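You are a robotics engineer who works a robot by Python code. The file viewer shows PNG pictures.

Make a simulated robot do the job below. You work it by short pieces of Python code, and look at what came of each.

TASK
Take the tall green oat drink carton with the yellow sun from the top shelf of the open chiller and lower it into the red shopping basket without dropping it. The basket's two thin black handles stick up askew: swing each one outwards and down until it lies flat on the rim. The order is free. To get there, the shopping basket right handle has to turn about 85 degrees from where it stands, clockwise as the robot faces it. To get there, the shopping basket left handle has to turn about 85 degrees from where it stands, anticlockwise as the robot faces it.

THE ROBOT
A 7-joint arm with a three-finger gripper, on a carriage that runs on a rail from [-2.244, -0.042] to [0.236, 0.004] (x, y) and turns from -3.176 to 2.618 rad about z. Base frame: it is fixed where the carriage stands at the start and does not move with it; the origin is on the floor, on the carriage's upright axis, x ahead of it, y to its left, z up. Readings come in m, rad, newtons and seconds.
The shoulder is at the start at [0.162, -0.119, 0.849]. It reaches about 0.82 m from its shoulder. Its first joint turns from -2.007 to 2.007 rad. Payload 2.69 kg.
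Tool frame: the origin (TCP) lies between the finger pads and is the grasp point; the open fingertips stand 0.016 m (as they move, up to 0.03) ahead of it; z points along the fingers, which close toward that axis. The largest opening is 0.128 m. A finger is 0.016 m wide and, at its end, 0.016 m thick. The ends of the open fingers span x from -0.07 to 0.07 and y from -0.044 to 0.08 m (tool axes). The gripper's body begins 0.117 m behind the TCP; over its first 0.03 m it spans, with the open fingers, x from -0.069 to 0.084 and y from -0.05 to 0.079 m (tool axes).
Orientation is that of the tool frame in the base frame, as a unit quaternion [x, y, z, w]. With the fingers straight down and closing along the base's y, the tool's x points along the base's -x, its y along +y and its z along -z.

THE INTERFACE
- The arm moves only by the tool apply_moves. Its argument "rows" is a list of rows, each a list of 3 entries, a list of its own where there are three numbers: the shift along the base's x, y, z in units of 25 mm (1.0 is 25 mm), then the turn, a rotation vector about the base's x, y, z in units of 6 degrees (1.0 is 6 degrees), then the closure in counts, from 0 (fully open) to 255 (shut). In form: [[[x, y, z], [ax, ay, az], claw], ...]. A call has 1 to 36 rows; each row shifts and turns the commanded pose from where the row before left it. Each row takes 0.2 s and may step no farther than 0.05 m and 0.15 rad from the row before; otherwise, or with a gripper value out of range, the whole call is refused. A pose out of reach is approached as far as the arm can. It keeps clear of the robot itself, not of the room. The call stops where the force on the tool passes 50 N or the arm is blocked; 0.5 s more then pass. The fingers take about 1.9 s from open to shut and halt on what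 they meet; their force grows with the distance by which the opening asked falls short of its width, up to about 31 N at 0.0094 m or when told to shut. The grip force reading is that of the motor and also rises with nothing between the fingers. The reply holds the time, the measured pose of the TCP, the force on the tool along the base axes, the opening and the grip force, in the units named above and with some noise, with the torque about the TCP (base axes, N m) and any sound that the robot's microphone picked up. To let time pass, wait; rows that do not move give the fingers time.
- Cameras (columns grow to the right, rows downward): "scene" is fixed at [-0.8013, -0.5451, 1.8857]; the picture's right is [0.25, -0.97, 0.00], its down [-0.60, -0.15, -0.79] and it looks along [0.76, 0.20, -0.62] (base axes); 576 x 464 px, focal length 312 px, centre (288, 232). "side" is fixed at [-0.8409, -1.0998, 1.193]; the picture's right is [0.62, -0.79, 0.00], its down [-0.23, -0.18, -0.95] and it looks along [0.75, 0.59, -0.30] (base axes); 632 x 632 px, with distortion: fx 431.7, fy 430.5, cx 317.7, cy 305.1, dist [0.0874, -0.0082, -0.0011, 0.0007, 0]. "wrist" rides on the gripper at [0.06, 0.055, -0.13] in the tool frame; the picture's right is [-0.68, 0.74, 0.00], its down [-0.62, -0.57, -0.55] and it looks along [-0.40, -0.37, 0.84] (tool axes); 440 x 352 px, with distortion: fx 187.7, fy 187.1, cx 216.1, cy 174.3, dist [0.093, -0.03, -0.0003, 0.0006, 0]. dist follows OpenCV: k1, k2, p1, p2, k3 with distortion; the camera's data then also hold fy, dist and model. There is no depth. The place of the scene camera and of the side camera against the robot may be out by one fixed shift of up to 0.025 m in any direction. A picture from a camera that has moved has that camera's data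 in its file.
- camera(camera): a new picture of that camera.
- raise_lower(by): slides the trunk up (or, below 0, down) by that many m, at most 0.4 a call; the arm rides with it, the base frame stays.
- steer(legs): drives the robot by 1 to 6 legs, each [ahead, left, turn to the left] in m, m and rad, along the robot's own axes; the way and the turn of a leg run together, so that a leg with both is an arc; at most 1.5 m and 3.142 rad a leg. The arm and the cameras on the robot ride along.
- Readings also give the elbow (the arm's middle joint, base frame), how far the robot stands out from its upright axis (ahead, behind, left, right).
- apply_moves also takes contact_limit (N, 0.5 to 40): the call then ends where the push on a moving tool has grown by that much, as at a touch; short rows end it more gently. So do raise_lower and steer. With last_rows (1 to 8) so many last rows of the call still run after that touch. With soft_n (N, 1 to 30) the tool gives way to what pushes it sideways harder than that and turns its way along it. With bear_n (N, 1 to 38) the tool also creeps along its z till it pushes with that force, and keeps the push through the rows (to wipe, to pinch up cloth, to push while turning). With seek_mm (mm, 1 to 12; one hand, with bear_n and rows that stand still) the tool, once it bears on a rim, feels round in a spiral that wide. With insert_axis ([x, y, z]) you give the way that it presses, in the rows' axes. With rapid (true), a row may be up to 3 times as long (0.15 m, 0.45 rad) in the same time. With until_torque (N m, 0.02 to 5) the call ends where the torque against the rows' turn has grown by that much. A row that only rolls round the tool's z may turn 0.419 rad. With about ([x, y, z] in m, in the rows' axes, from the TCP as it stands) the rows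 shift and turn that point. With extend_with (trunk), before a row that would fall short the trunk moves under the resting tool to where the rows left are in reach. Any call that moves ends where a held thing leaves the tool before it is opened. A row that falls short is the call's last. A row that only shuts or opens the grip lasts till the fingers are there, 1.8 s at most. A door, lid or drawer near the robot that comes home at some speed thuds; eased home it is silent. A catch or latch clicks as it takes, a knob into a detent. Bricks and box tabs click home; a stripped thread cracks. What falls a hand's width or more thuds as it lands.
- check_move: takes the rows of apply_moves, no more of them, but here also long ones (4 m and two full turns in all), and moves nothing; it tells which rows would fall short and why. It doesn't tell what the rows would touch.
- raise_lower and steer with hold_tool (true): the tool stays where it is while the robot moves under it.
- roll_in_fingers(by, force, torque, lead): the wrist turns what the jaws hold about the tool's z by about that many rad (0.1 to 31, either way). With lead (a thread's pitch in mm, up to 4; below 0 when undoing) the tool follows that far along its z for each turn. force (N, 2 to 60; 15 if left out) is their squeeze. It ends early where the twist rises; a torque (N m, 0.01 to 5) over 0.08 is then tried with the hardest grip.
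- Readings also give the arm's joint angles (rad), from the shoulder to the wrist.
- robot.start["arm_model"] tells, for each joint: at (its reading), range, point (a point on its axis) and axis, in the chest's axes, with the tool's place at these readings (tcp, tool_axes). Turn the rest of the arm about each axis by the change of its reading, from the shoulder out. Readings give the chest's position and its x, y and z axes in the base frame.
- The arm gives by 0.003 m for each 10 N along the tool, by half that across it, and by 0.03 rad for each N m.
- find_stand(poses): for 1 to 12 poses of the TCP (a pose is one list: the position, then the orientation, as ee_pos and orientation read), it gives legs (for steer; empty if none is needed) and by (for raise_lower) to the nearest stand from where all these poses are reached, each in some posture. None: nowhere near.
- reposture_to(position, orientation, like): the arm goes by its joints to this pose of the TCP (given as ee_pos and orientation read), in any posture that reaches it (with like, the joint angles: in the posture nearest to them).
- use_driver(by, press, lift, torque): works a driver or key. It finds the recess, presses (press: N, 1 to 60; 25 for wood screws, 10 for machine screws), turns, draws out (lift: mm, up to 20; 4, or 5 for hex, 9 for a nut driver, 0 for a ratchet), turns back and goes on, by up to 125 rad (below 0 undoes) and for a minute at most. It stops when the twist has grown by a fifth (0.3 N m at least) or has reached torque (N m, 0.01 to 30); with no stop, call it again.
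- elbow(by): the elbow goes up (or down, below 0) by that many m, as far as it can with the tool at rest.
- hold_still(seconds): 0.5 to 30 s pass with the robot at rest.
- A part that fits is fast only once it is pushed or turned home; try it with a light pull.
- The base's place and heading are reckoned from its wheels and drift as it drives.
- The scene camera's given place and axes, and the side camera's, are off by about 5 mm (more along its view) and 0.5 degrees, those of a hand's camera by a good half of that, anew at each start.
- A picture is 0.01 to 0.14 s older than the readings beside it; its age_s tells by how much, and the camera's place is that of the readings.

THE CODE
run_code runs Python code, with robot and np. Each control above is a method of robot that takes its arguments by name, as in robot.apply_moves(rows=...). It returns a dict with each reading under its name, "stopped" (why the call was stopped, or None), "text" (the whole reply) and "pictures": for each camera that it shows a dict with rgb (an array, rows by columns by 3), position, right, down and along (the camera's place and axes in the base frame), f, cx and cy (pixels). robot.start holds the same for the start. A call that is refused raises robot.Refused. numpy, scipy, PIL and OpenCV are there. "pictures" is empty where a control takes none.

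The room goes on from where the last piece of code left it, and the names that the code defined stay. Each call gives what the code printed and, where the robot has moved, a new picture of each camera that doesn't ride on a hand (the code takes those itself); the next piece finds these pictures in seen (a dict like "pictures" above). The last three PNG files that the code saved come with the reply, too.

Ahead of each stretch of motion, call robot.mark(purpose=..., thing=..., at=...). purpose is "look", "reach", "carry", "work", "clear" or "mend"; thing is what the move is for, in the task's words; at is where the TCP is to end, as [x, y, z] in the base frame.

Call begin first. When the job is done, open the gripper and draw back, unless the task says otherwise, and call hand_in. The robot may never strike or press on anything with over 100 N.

Request:
begin()

```text
The code runs in /workdir/runs/start0.
t: 0.0
ee_pos: [0.3686, -0.3003, 1.0007]
orientation: [0.001, 1.0, 0.0, 0.0]
ft_force: [-0.4, -0.5, 0.7]
wrist_torque: [0.01, 0.01, 0.01]
width: 0.128
grip_force: 0.0
joint angles: [0.86, -0.14, 0.154, 0.969, -1.164, 2.717, -1.887]
elbow: [0.2185, -0.1705, 1.1484]
trunk travel left (down, up): [-0.486, 0.504]
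robot x, y, heading: [-0.0014, -0.0024, 0.001]
stands out: [0.448, 2.456, 0.234, 0.351]
chest position: [0.0004, 0.0005, 0.8693]
chest axes: [[1.0, 0.0, 0.0], [0.0, 1.0, 0.0], [0.0, 0.0, 1.0]]
at 0 s; pictures: scene, side
```

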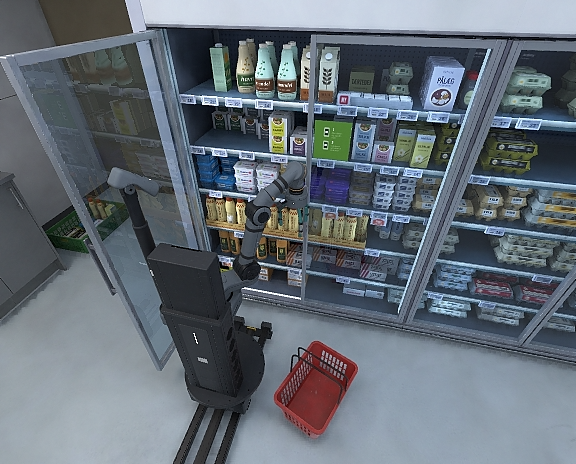

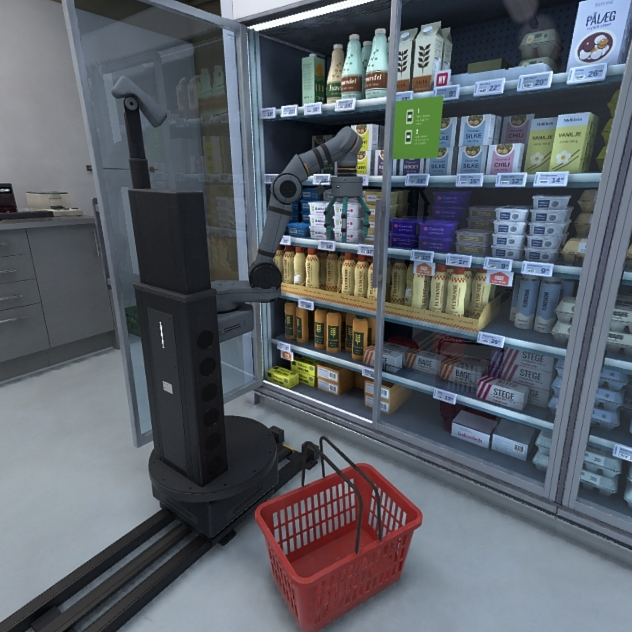

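```python
import cv2, json
from PIL import Image
s=robot.start
print({k:(v if k not in('pictures',) else None) for k,v in s.items()})
for n,p in s['pictures'].items():
    print(n,{k:v for k,v in p.items() if k!='rgb'})
def crop(img,x0,y0,x1,y1,sc,name):
    im=Image.fromarray(np.asarray(img).astype(np.uint8)).crop((x0,y0,x1,y1)).resize(((x1-x0)*sc,(y1-y0)*sc),Image.BICUBIC); im.save(name)
crop(s['pictures']['scene']['rgb'],255,320,375,450,8,'a.png')
crop(s['pictures']['side']['rgb'],240,420,440,632,5,'b.png')
crop(s['pictures']['scene']['rgb'],170,20,330,130,7,'c.png')
```

```text
{'stopped': None, 'text': 't: 0.0\nee_pos: [0.3686, -0.3003, 1.0007]\norientation: [0.001, 1.0, 0.0, 0.0]\nft_force: [-0.4, -0.5, 0.7]\nwrist_torque: [0.01, 0.01, 0.01]\nwidth: 0.128\ngrip_force: 0.0\njoint angles: [0.86, -0.14, 0.154, 0.969, -1.164, 2.717, -1.887]\nelbow: [0.2185, -0.1705, 1.1484]\ntrunk travel left (down, up): [-0.486, 0.504]\nrobot x, y, heading: [-0.0014, -0.0024, 0.001]\nstands out: [0.448, 2.456, 0.234, 0.351]\nchest position: [0.0004, 0.0005, 0.8693]\nchest axes: [[1.0, 0.0, 0.0], [0.0, 1.0, 0.0], [0.0, 0.0, 1.0]]', 't': 0.0, 'ee_pos': [0.3686, -0.3003, 1.0007], 'orientation': [0.001, 1.0, 0.0, 0.0], 'ft_force': [-0.4, -0.5, 0.7], 'wrist_torque': [0.01, 0.01, 0.01], 'width': 0.128, 'grip_force': 0.0, 'joint angles': [0.86, -0.14, 0.154, 0.969, -1.164, 2.717, -1.887], 'elbow': [0.2185, -0.1705, 1.1484], 'trunk travel left (down, up)': [-0.486, 0.504], 'robot x, y, heading': [-0.0014, -0.0024, 0.001], 'stands out': [0.448, 2.456, 0.234, 0.351], 'chest position': [0.0004, 0.0005, 0.8693], 'chest axes': [[1.0, 0.0, 0.0], [0.0, 1.0, 0.0], [0.0, 0.0, 1.0]], 'pictures': None, 'arm_model': {'at': [0.86115, -0.13875, 0.15341, 0.96866, -1.16396, 2.71765, -1.88618], 'range': [[-1.95477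, 1.95477], [-2.35619, 2.35619], [-0.31416, 2.70526], [0.03491, 2.56563], [-2.86234, 2.86234], [-2.86234, 2.86234], [-3.00197, 3.00197]], 'point': [[0.06, 0.0, -0.1], [0.1623, -0.1191, -0.02], [0.1623, -0.1191, 0.0], [0.2213, -0.1711, 0.2785], [0.2603, -0.2054, 0.3425], [0.3674, -0.2998, 0.4112], [0.3675, -0.2998, 0.3412]], 'axis': [[0.0, 0.0, -1.0], [0.0, 0.0, -1.0], [0.6611, 0.7503, 0.0], [0.6611, 0.7503, 0.0], [0.676, -0.5957, 0.4337], [0.8235, -0.2689, -0.4996], [0.0007, 0.0, -1.0]], 'slides': [False, False, False, False, False, False, False], 'tcp': [0.3676, -0.2998, 0.1312], 'tool_axes': [[-1.0, 0.0003, -0.0007], [0.0003, 1.0, 0.0], [0.0007, 0.0, -1.0]]}}
scene {'position': array([-0.8013, -0.5451,  1.8857]), 'right': array([ 0.2479, -0.9688,  0.    ]), 'down': array([-0.5965, -0.1527, -0.7879]), 'along': array([ 0.7633,  0.1953, -0.6157]), 'f': 311.9, 'cx': 288.0, 'cy': 232.0, 'age_s': 0.107}
wrist {'position': array([ 0.3092, -0.2451,  1.1296]), 'right': array([0.6765, 0.7364, 0.0019]), 'down': array([ 0.6152, -0.5666,  0.5482]), 'along': array([ 0.4048, -0.3698, -0.8363]), 'f': 187.7, 'cx': 216.1, 'cy': 174.3, 'fy': 187.1, 'dist': array([ 0.093 , -0.03  , -0.0003,  0.0006,  0.    ]), 'model': 'radial', 'age_s': 0.045}
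side {'position': array([-0.8409, -1.0998,  1.193 ]), 'right': array([ 0.6154, -0.7882,  0.    ]), 'down': array([-0.2346, -0.1832, -0.9547]), 'along': array([ 0.7525,  0.5875, -0.2977]), 'f': 431.7, 'cx': 317.7, 'cy': 305.1, 'fy': 430.5, 'dist': array([ 0.0874, -0.0082, -0.0011,  0.0007,  0.    ]), 'model': 'radial', 'age_s': 0.07}
at 0 s; pictures: a.png, b.png, c.png
```

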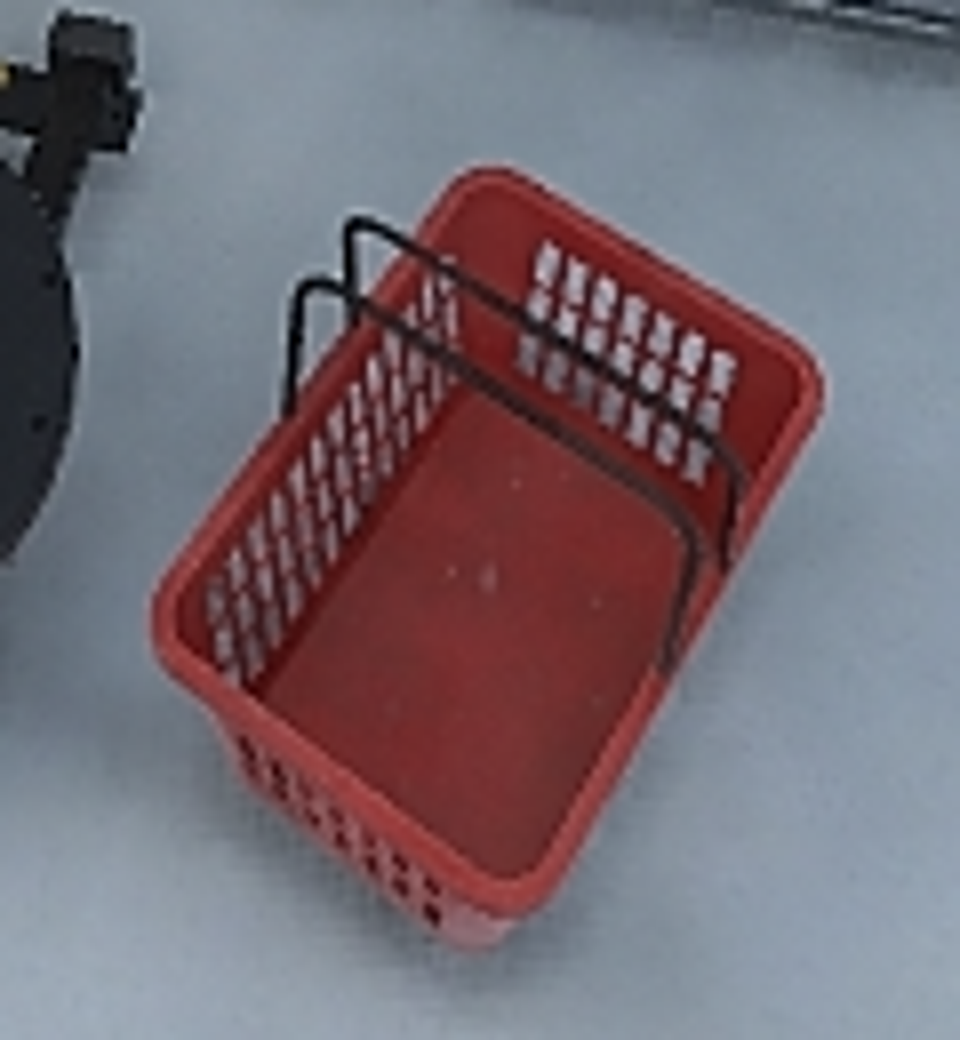

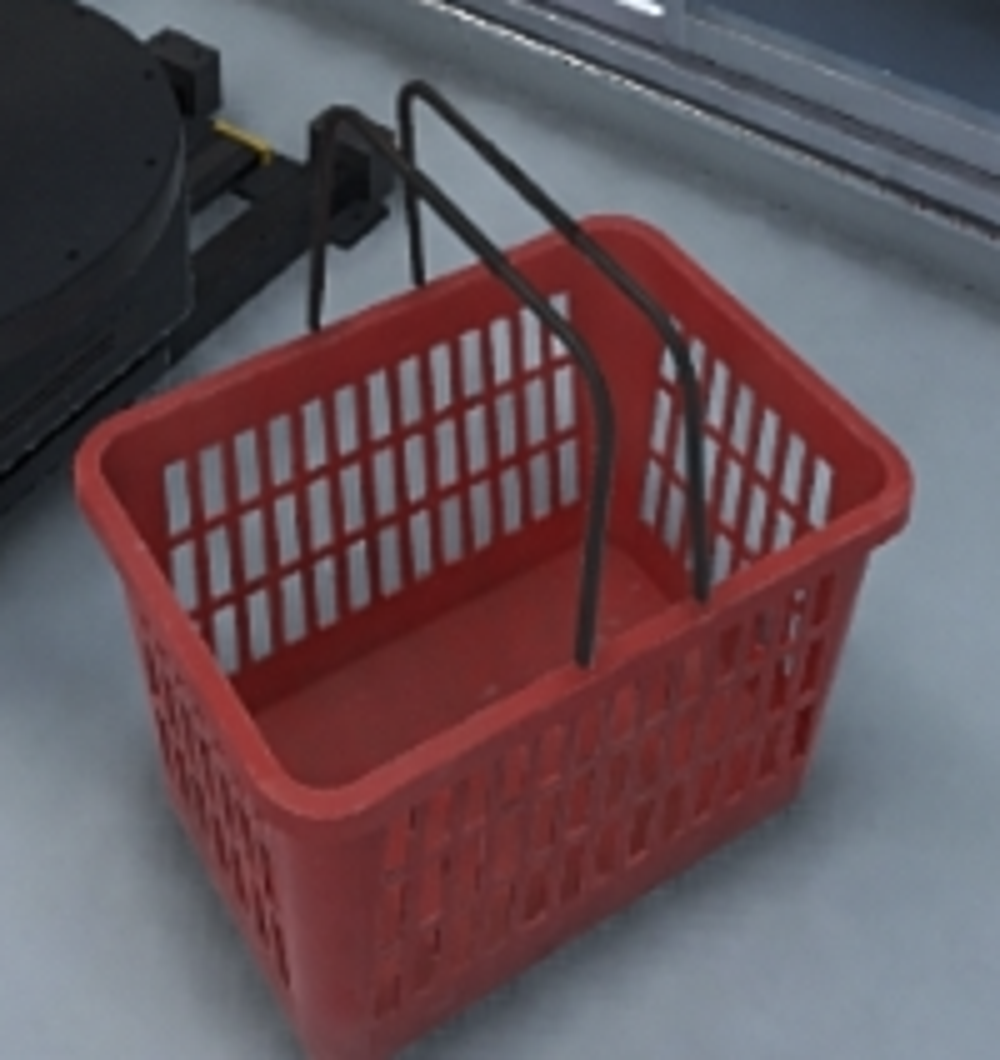

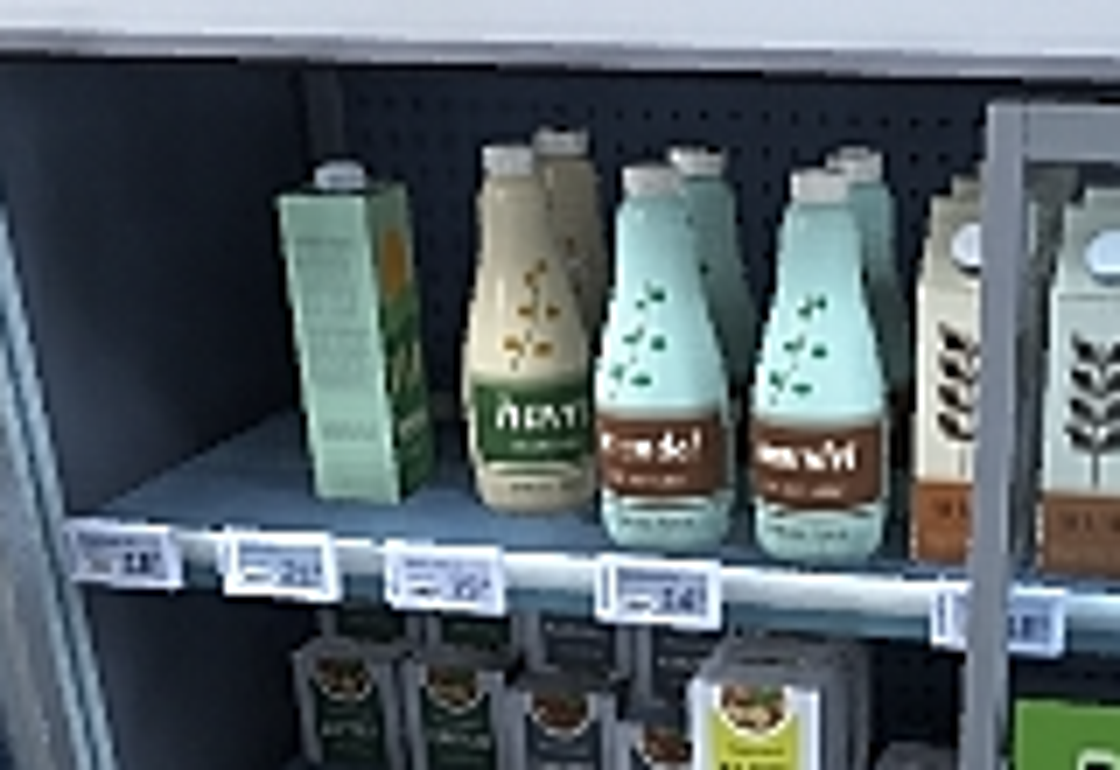

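```python
crop(s['pictures']['side']['rgb'],240,0,420,140,6,'a.png')
crop(s['pictures']['wrist']['rgb'],0,0,440,352,2,'b.png')
crop(s['pictures']['side']['rgb'],210,100,420,340,4,'c.png')
```

```text
at 0 s; pictures: a.png, b.png, c.png
```

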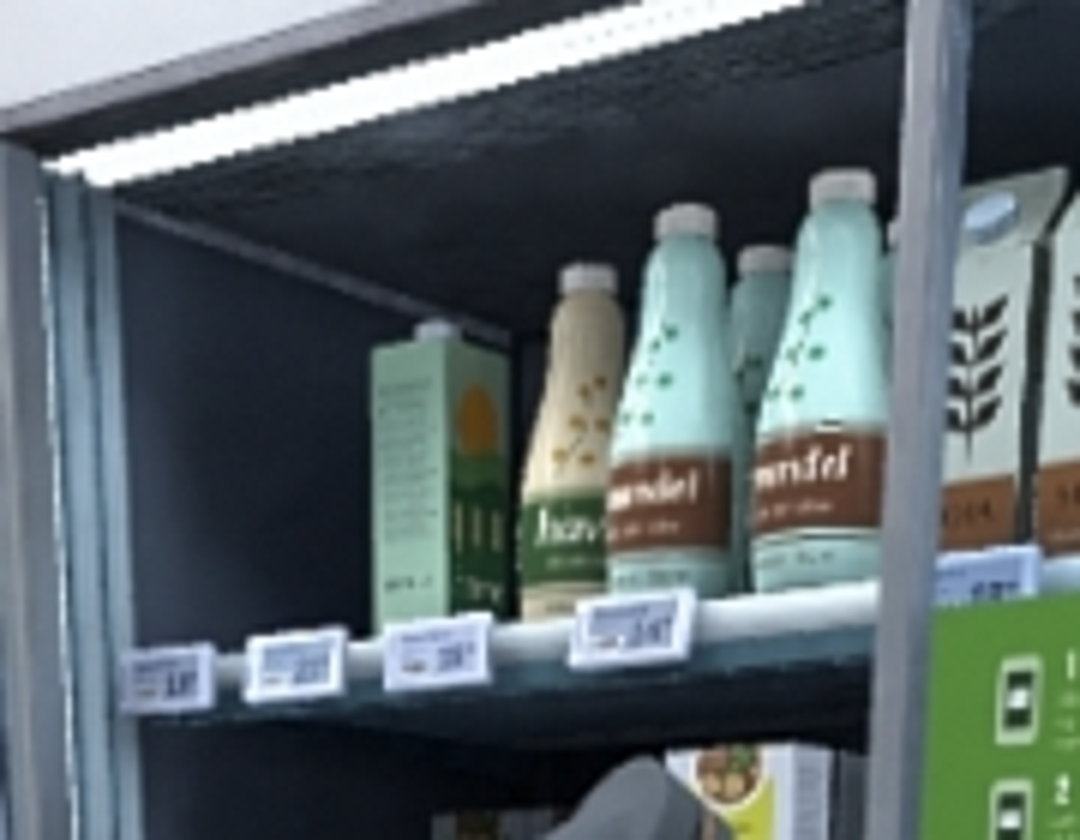

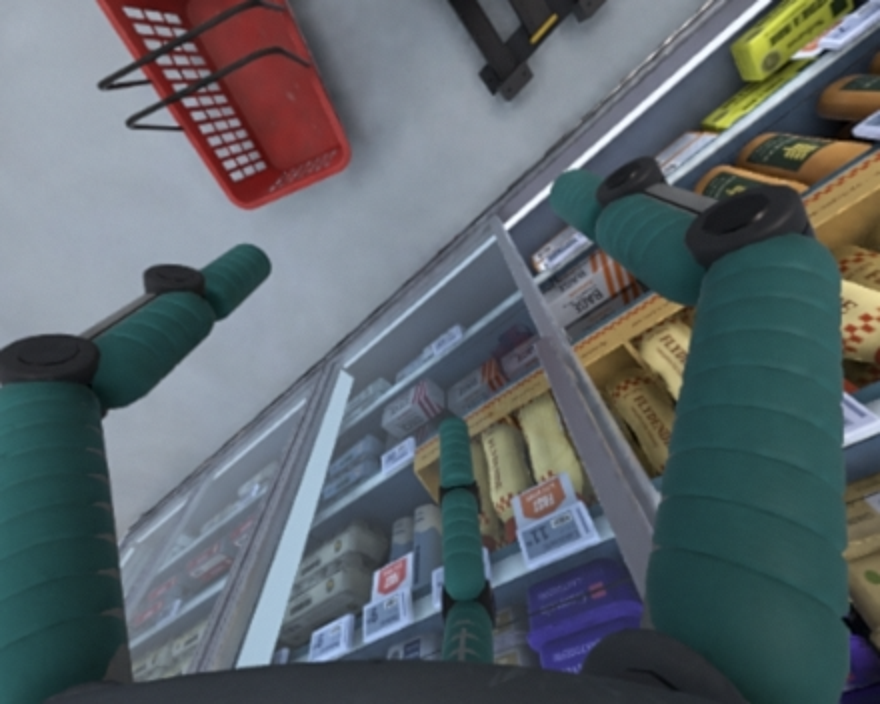

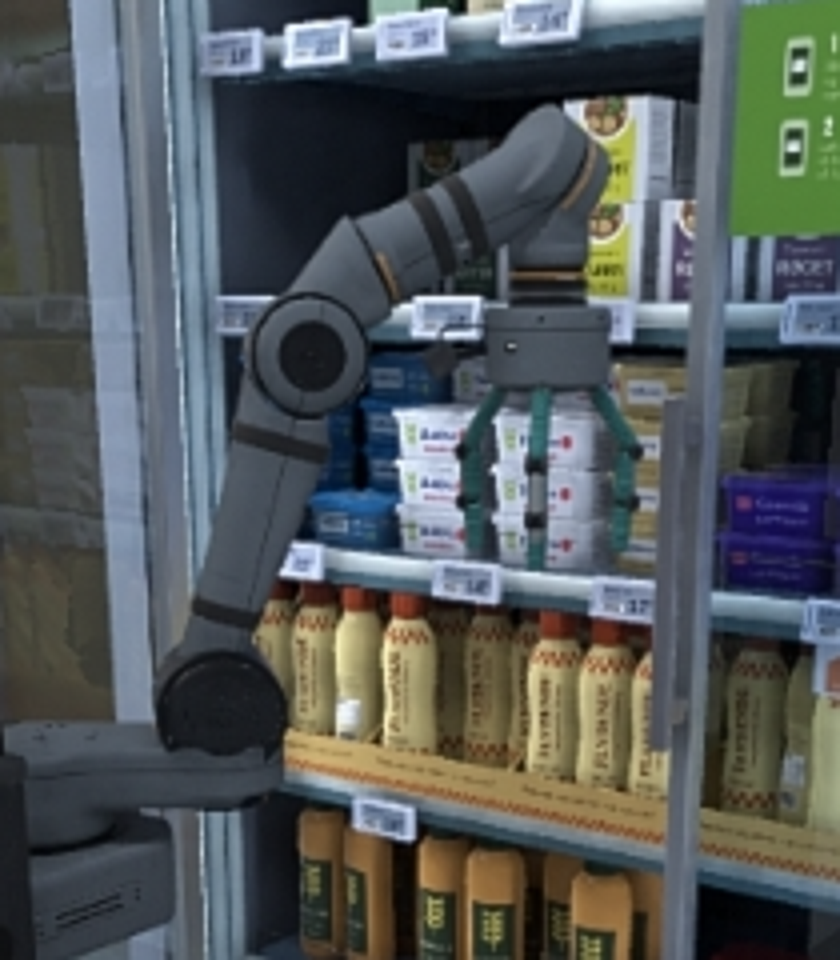

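```python
from scipy.spatial.transform import Rotation as Rot
np.set_printoptions(precision=4,suppress=True,linewidth=150)
def Kd(p):
    K=np.array([[p['f'],0,p['cx']],[0,p.get('fy',p['f']),p['cy']],[0,0,1.]]); d=np.array(p.get('dist',np.zeros(5)),float); return K,d
def Rc(p): return np.array([p['right'],p['down'],p['along']],float)
def ray(p,uv):
    K,d=Kd(p); n=cv2.undistortPointsIter(np.array([[uv]],float),K,d,None,None,(3,50,1e-9))[0,0]
    v=Rc(p).T@np.array([n[0],n[1],1]); return np.array(p['position'],float),v/np.linalg.norm(v)
def proj(p,X):
    K,d=Kd(p); X=np.atleast_2d(X).astype(float); Xc=(X-p['position'])@Rc(p).T
    return cv2.projectPoints(Xc,np.zeros(3),np.zeros(3),K,d)[0][:,0]
def tri(*obs):
    A=np.zeros((3,3));b=np.zeros(3);rs=[]
    for p,uv in obs:
        o,v=ray(p,uv);M=np.eye(3)-np.outer(v,v);A+=M;b+=M@o;rs.append((o,v,M))
    X=np.linalg.solve(A,b); return X,[round(float(np.linalg.norm(M@(X-o))),4) for o,v,M in rs]
def onz(p,uv,z):
    o,v=ray(p,uv); return o+v*(z-o[2])/v[2]
S0=s['pictures']; sc,sd,wr=S0['scene'],S0['side'],S0['wrist']
def U(x0,y0,k): return lambda u,v:(x0+u/k-.5,y0+v/k-.5)
a=U(255,320,8); b=U(240,420,5); w=U(0,0,2)
pts={'nearH piv R':(a(665,675),b(584,665)),'farH piv R':(a(725,570),b(702,600)),
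'nearH piv L':(a(288,418),b(315,330)),'farH piv L':(a(352,322),b(420,285)),
'nearH top L':(a(310,285),b(337,113)),'farH top L':(a(358,221),b(413,88)),
'nearH top R':(a(692,530),b(597,380)),'farH top R':(a(735,465),b(680,350)),
'c far L':(a(485,170),b(620,217)),'c far R':(a(822,385),b(908,480)),'c near R':(a(510,905),b(320,810)),'c near L':(a(158,620),b(80,460))}
for k,(u,v) in pts.items(): print(k,*tri((sc,u),(sd,v)))
print('w',tri((sc,a(725,570)),(sd,b(702,600)),(wr,w(182,128))), tri((sc,a(352,322)),(sd,b(420,285)),(wr,w(310,66))))
a=U(170,20,7); b=U(240,0,6)
pts={'cap':(a(341,165),b(437,323)),'top FL':(a(279,197),b(372,347)),'top FR':(a(367,197),b(447,338)),'top BR':(a(405,185),b(508,353)),
'capH':(a(508,148),b(588,266)),'capM1':(a(651,168),b(686,206)),'capM2':(a(820,171),b(843,172)),
'tag1':(a(122,555),b(168,678)),'tag2':(a(280,567),b(295,664)),'tag3':(a(444,578),b(437,652)),'tag4':(a(658,592),b(633,630))}
for k,(u,v) in pts.items(): print(k,*tri((sc,u),(sd,v)))
```

```text
nearH piv R [-0.0495 -0.6127  0.2178] [0.0014, 0.0014]
farH piv R [ 0.0244 -0.642   0.2199] [0.002, 0.002]
nearH piv L [ 0.0558 -0.339   0.2156] [0.0016, 0.0016]
farH piv L [ 0.1358 -0.3651  0.2126] [0.0031, 0.0031]
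nearH top L [ 0.0643 -0.3512  0.3761] [0.001, 0.001]
farH top L [ 0.1178 -0.3709  0.3739] [0.0016, 0.0016]
nearH top R [-0.04   -0.6107  0.3879] [0.0016, 0.0016]
farH top R [ 0.0075 -0.6317  0.3856] [0.0014, 0.0014]
c far L [ 0.2774 -0.4342  0.2141] [0.0044, 0.0044]
c far R [ 0.1676 -0.6943  0.224 ] [0.0004, 0.0004]
c near R [-0.1904 -0.5422  0.1971] [0.0039, 0.0039]
c near L [-0.0948 -0.2857  0.1993] [0.0071, 0.0071]
w (array([ 0.0171, -0.6465,  0.2323]), [0.0049, 0.0045, 0.0052]) (array([ 0.1237, -0.3757,  0.23  ]), [0.0085, 0.0064, 0.0084])
cap [0.8476 0.2403 1.6672] [0.008, 0.008]
top FL [0.8147 0.2745 1.651 ] [0.0074, 0.0074]
top FR [0.8255 0.2132 1.651 ] [0.0083, 0.0083]
top BR [0.8918 0.2112 1.6514] [0.0064, 0.0064]
capH [0.8509 0.1122 1.6823] [0.0054, 0.0054]
capM1 [ 0.7794 -0.0153  1.6826] [0.0052, 0.0052]
capM2 [ 0.7838 -0.1282  1.6832] [0.006, 0.006]
tag1 [0.701  0.3814 1.4342] [0.0062, 0.0062]
tag2 [0.6991 0.254  1.4348] [0.0062, 0.0062]
tag3 [0.7055 0.1296 1.4341] [0.006, 0.006]
tag4 [ 0.7098 -0.03    1.4349] [0.0053, 0.0053]
at 0 s; pictures: none, as the robot has not moved
```

```python
AM=s['arm_model']; q0=np.array(AM['at']); PT=np.array(AM['point']); AX=np.array(AM['axis']); AX/=np.linalg.norm(AX,axis=1)[:,None]; RNG=np.array(AM['range'])
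def fk(q,chest):
    R=np.eye(3);t=np.zeros(3);P=[];Z=[]
    for i in range(7):
        P.append(R@PT[i]+t+chest);Z.append(R@AX[i])
        Ri=Rot.from_rotvec(AX[i]*(q[i]-q0[i])).as_matrix()
        t=t+R@(PT[i]-Ri@PT[i]);R=R@Ri
    return R@np.array(AM['tcp'])+t+chest, R@np.array(AM['tool_axes']).T, np.array(P), np.array(Z)
def ik(p,Rm,q,chest,it=100):
    q=np.array(q,float)
    for _ in range(it):
        x,Rr,P,Z=fk(q,chest); e=np.r_[p-x,0.3*Rot.from_matrix(Rm@Rr.T).as_rotvec()]
        if np.linalg.norm(e)<1e-5:break
        J=np.vstack([np.cross(Z,x-P).T,0.3*Z.T])
        dq=J.T@np.linalg.solve(J@J.T+1e-4*np.eye(6),e); dq*=min(1,0.2/np.abs(dq).max())
        q=np.clip(q+dq,RNG[:,0],RNG[:,1])
    return q,np.linalg.norm(e)
def avg(cam,n=6):
    ps=[robot.camera(camera=cam)['pictures'][cam] for _ in range(n)]
    p=dict(ps[-1]); p['rgb']=np.mean([np.asarray(x['rgb'],float) for x in ps],0).round().astype(np.uint8)
    for k in('position','right','down','along'): p[k]=np.mean([x[k] for x in ps],0)
    return p
sc=avg('scene',3); sd=avg('side',3); wr=avg('wrist',3)
print(wr['position'],S0['wrist']['position'])
for k,(u,v) in {'door free bottom':((160,370),(137,447)),'mullion bottom':((304,303),(376,421)),'headcam':((113,176),(122,84))}.items(): print(k,*tri((sc,u),(sd,v)))
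crop(sc['rgb'],0,0,340,464,3,'a.png'); crop(sc['rgb'],220,140,340,300,7,'b.png'); crop(wr['rgb'],30,0,330,120,4,'c.png')
print(robot.check_move(rows=[[[-13,-7.6,-4],[0,0,-21.5/6],255]])['text'])
```

```text
[ 0.3092 -0.2451  1.1296] [ 0.3092 -0.2451  1.1296]
door free bottom [-0.0743  0.4244  0.1082] [0.006, 0.006]
mullion bottom [ 0.5715 -0.3077  0.1813] [0.0004, 0.0004]
headcam [-0.0739  0.2138  1.4162] [0.0025, 0.0025]
every row is in reach
at 0 s; pictures: scene, side, a.png, b.png, c.png
```

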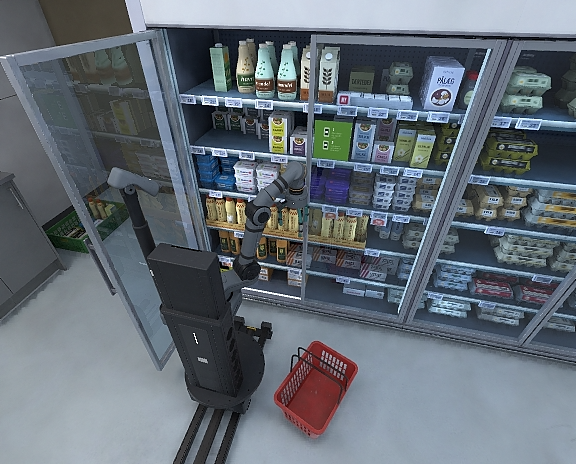

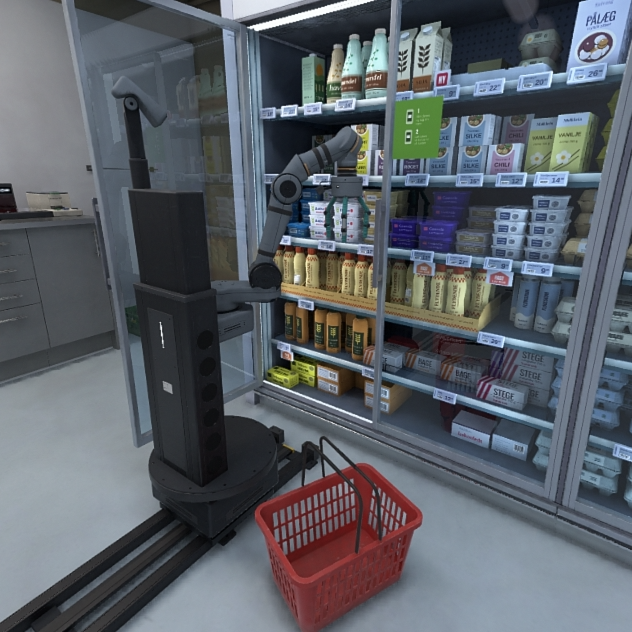

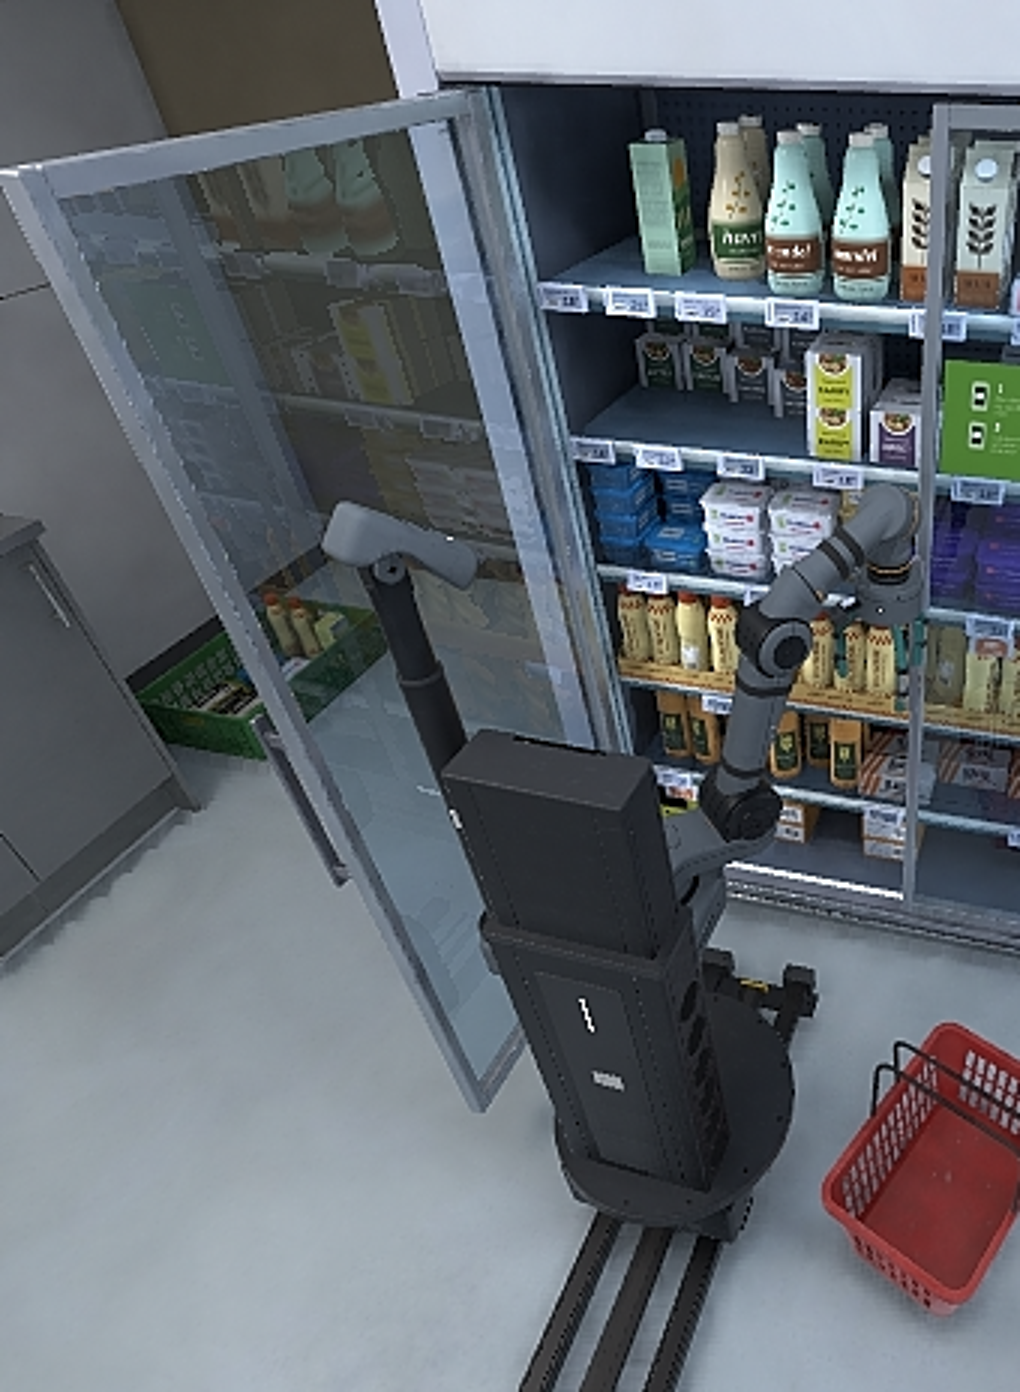

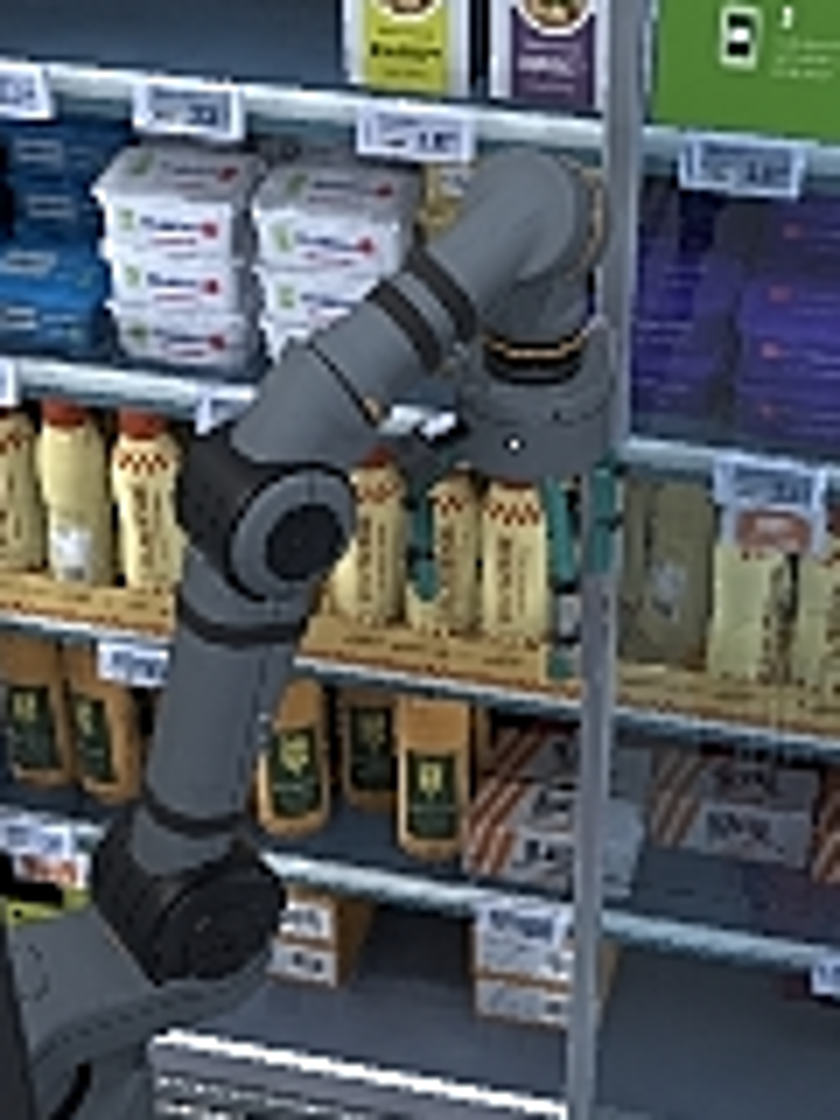

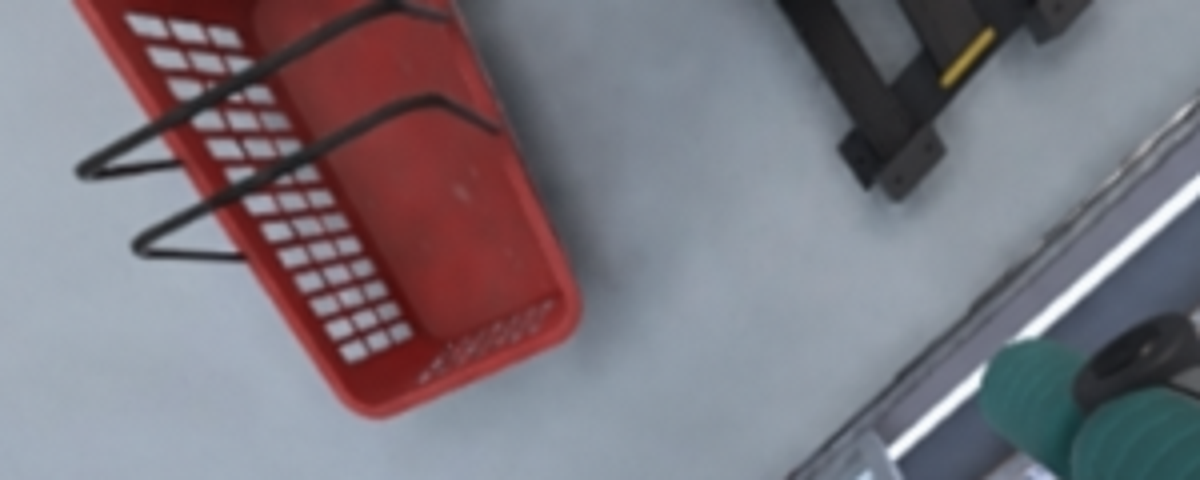

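```python
from scipy.spatial.transform import Slerp
from scipy.interpolate import CubicSpline
last=dict(s)
def pose(r=None):
    r=r or last; return np.array(r['ee_pos'],float),Rot.from_quat(r['orientation'])
def show(r):
    global last; last=r; print(r['text']); 
    if r['stopped']: print('STOPPED',r['stopped'])
    return r
def torows(Ps,Rs,claws,start=None):
    p,R=start or pose(); rows=[]
    if np.isscalar(claws): claws=[claws]*len(Ps)
    for P,Q,c in zip(Ps,Rs,claws):
        rows.append([((P-p)/0.025).tolist(),(np.degrees((Q*R.inv()).as_rotvec())/6).tolist(),int(c)]); p,R=P,Q
    return rows
def ease(n):
    t=np.arange(1,n+1)/n; return t*t*(3-2*t)
def line(p1,R1,n,start=None,ctrl=None):
    p,R=start or pose(); e=ease(n)[:,None]; p1=np.array(p1,float)
    Ps=p+(p1-p)*e if ctrl is None else (1-e)**2*p+2*e*(1-e)*np.array(ctrl)+e**2*p1
    sl=Slerp([0,1],Rot.concatenate([R,R1])); return list(Ps),[sl(min(1,x)) for x in e[:,0]]
Rdown=Rot.from_quat([0,1,0,0]); Rb=Rot.from_euler('z',-21.5,degrees=True)*Rdown
Ps,Rs=line([0.038,-0.495,0.93],Rb,14,ctrl=[0.25,-0.47,0.98])
rows=torows(Ps,Rs,255)
c=robot.check_move(rows=rows)['text'];print(c)
if c.startswith('every'):
    robot.mark(purpose='reach',thing='shopping basket left handle',at=[0.038,-0.495,0.53])
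    r=show(robot.apply_moves(rows=rows)); print(list(r['pictures']))
    w1=avg('wrist',3); sc1=avg('scene',2); sd1=avg('side',2); r1=r
    if not r['stopped']:
        r=show(robot.raise_lower(by=-0.4)); r2=r
        w2=avg('wrist',3); sc2=avg('scene',3); sd2=avg('side',3)
        crop(w1['rgb'],0,0,440,352,3,'a.png');crop(w2['rgb'],0,0,440,352,3,'b.png');crop(sd2['rgb'],260,300,440,520,5,'c.png')
```

```text
every row is in reach
t: 3.2
ee_pos: [0.0372, -0.4929, 0.9296]
orientation: [0.186, 0.983, -0.001, 0.002]
ft_force: [-0.5, 0.6, 0.7]
wrist_torque: [-0.01, 0.02, 0.01]
width: 0.0025
grip_force: 31.0
joint angles: [1.468, 0.222, 0.291, 1.101, -0.759, 2.176, -2.077]
elbow: [0.0623, -0.2722, 1.1359]
joints allow a turn about the tool's z of: [5.76, -1.047]
trunk travel left (down, up): [-0.486, 0.504]
robot x, y, heading: [-0.0014, -0.0024, 0.001]
stands out: [0.448, 2.456, 0.235, 0.558]
chest position: [0.0005, 0.0006, 0.8693]
chest axes: [[1.0, 0.0, -0.0001], [0.0, 1.0, -0.0002], [0.0001, 0.0002, 1.0]]
[]
t: 8.7
ee_pos: [0.036, -0.4927, 0.53]
orientation: [0.186, 0.983, -0.001, 0.002]
ft_force: [-0.2, -0.1, -0.3]
wrist_torque: [0.04, 0.02, -0.03]
width: 0.0025
grip_force: 30.9
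joint angles: [1.468, 0.222, 0.291, 1.1, -0.763, 2.18, -2.079]
elbow: [0.0605, -0.2688, 0.7353]
trunk travel left (down, up): [-0.086, 0.904]
robot x, y, heading: [-0.0014, -0.0024, 0.001]
stands out: [0.448, 2.456, 0.234, 0.558]
chest position: [0.0002, 0.0004, 0.4693]
chest axes: [[1.0, 0.0, 0.0], [0.0, 1.0, 0.0], [0.0, 0.0, 1.0]]
at 9 s; pictures: scene, side, a.png, b.png, c.png
```

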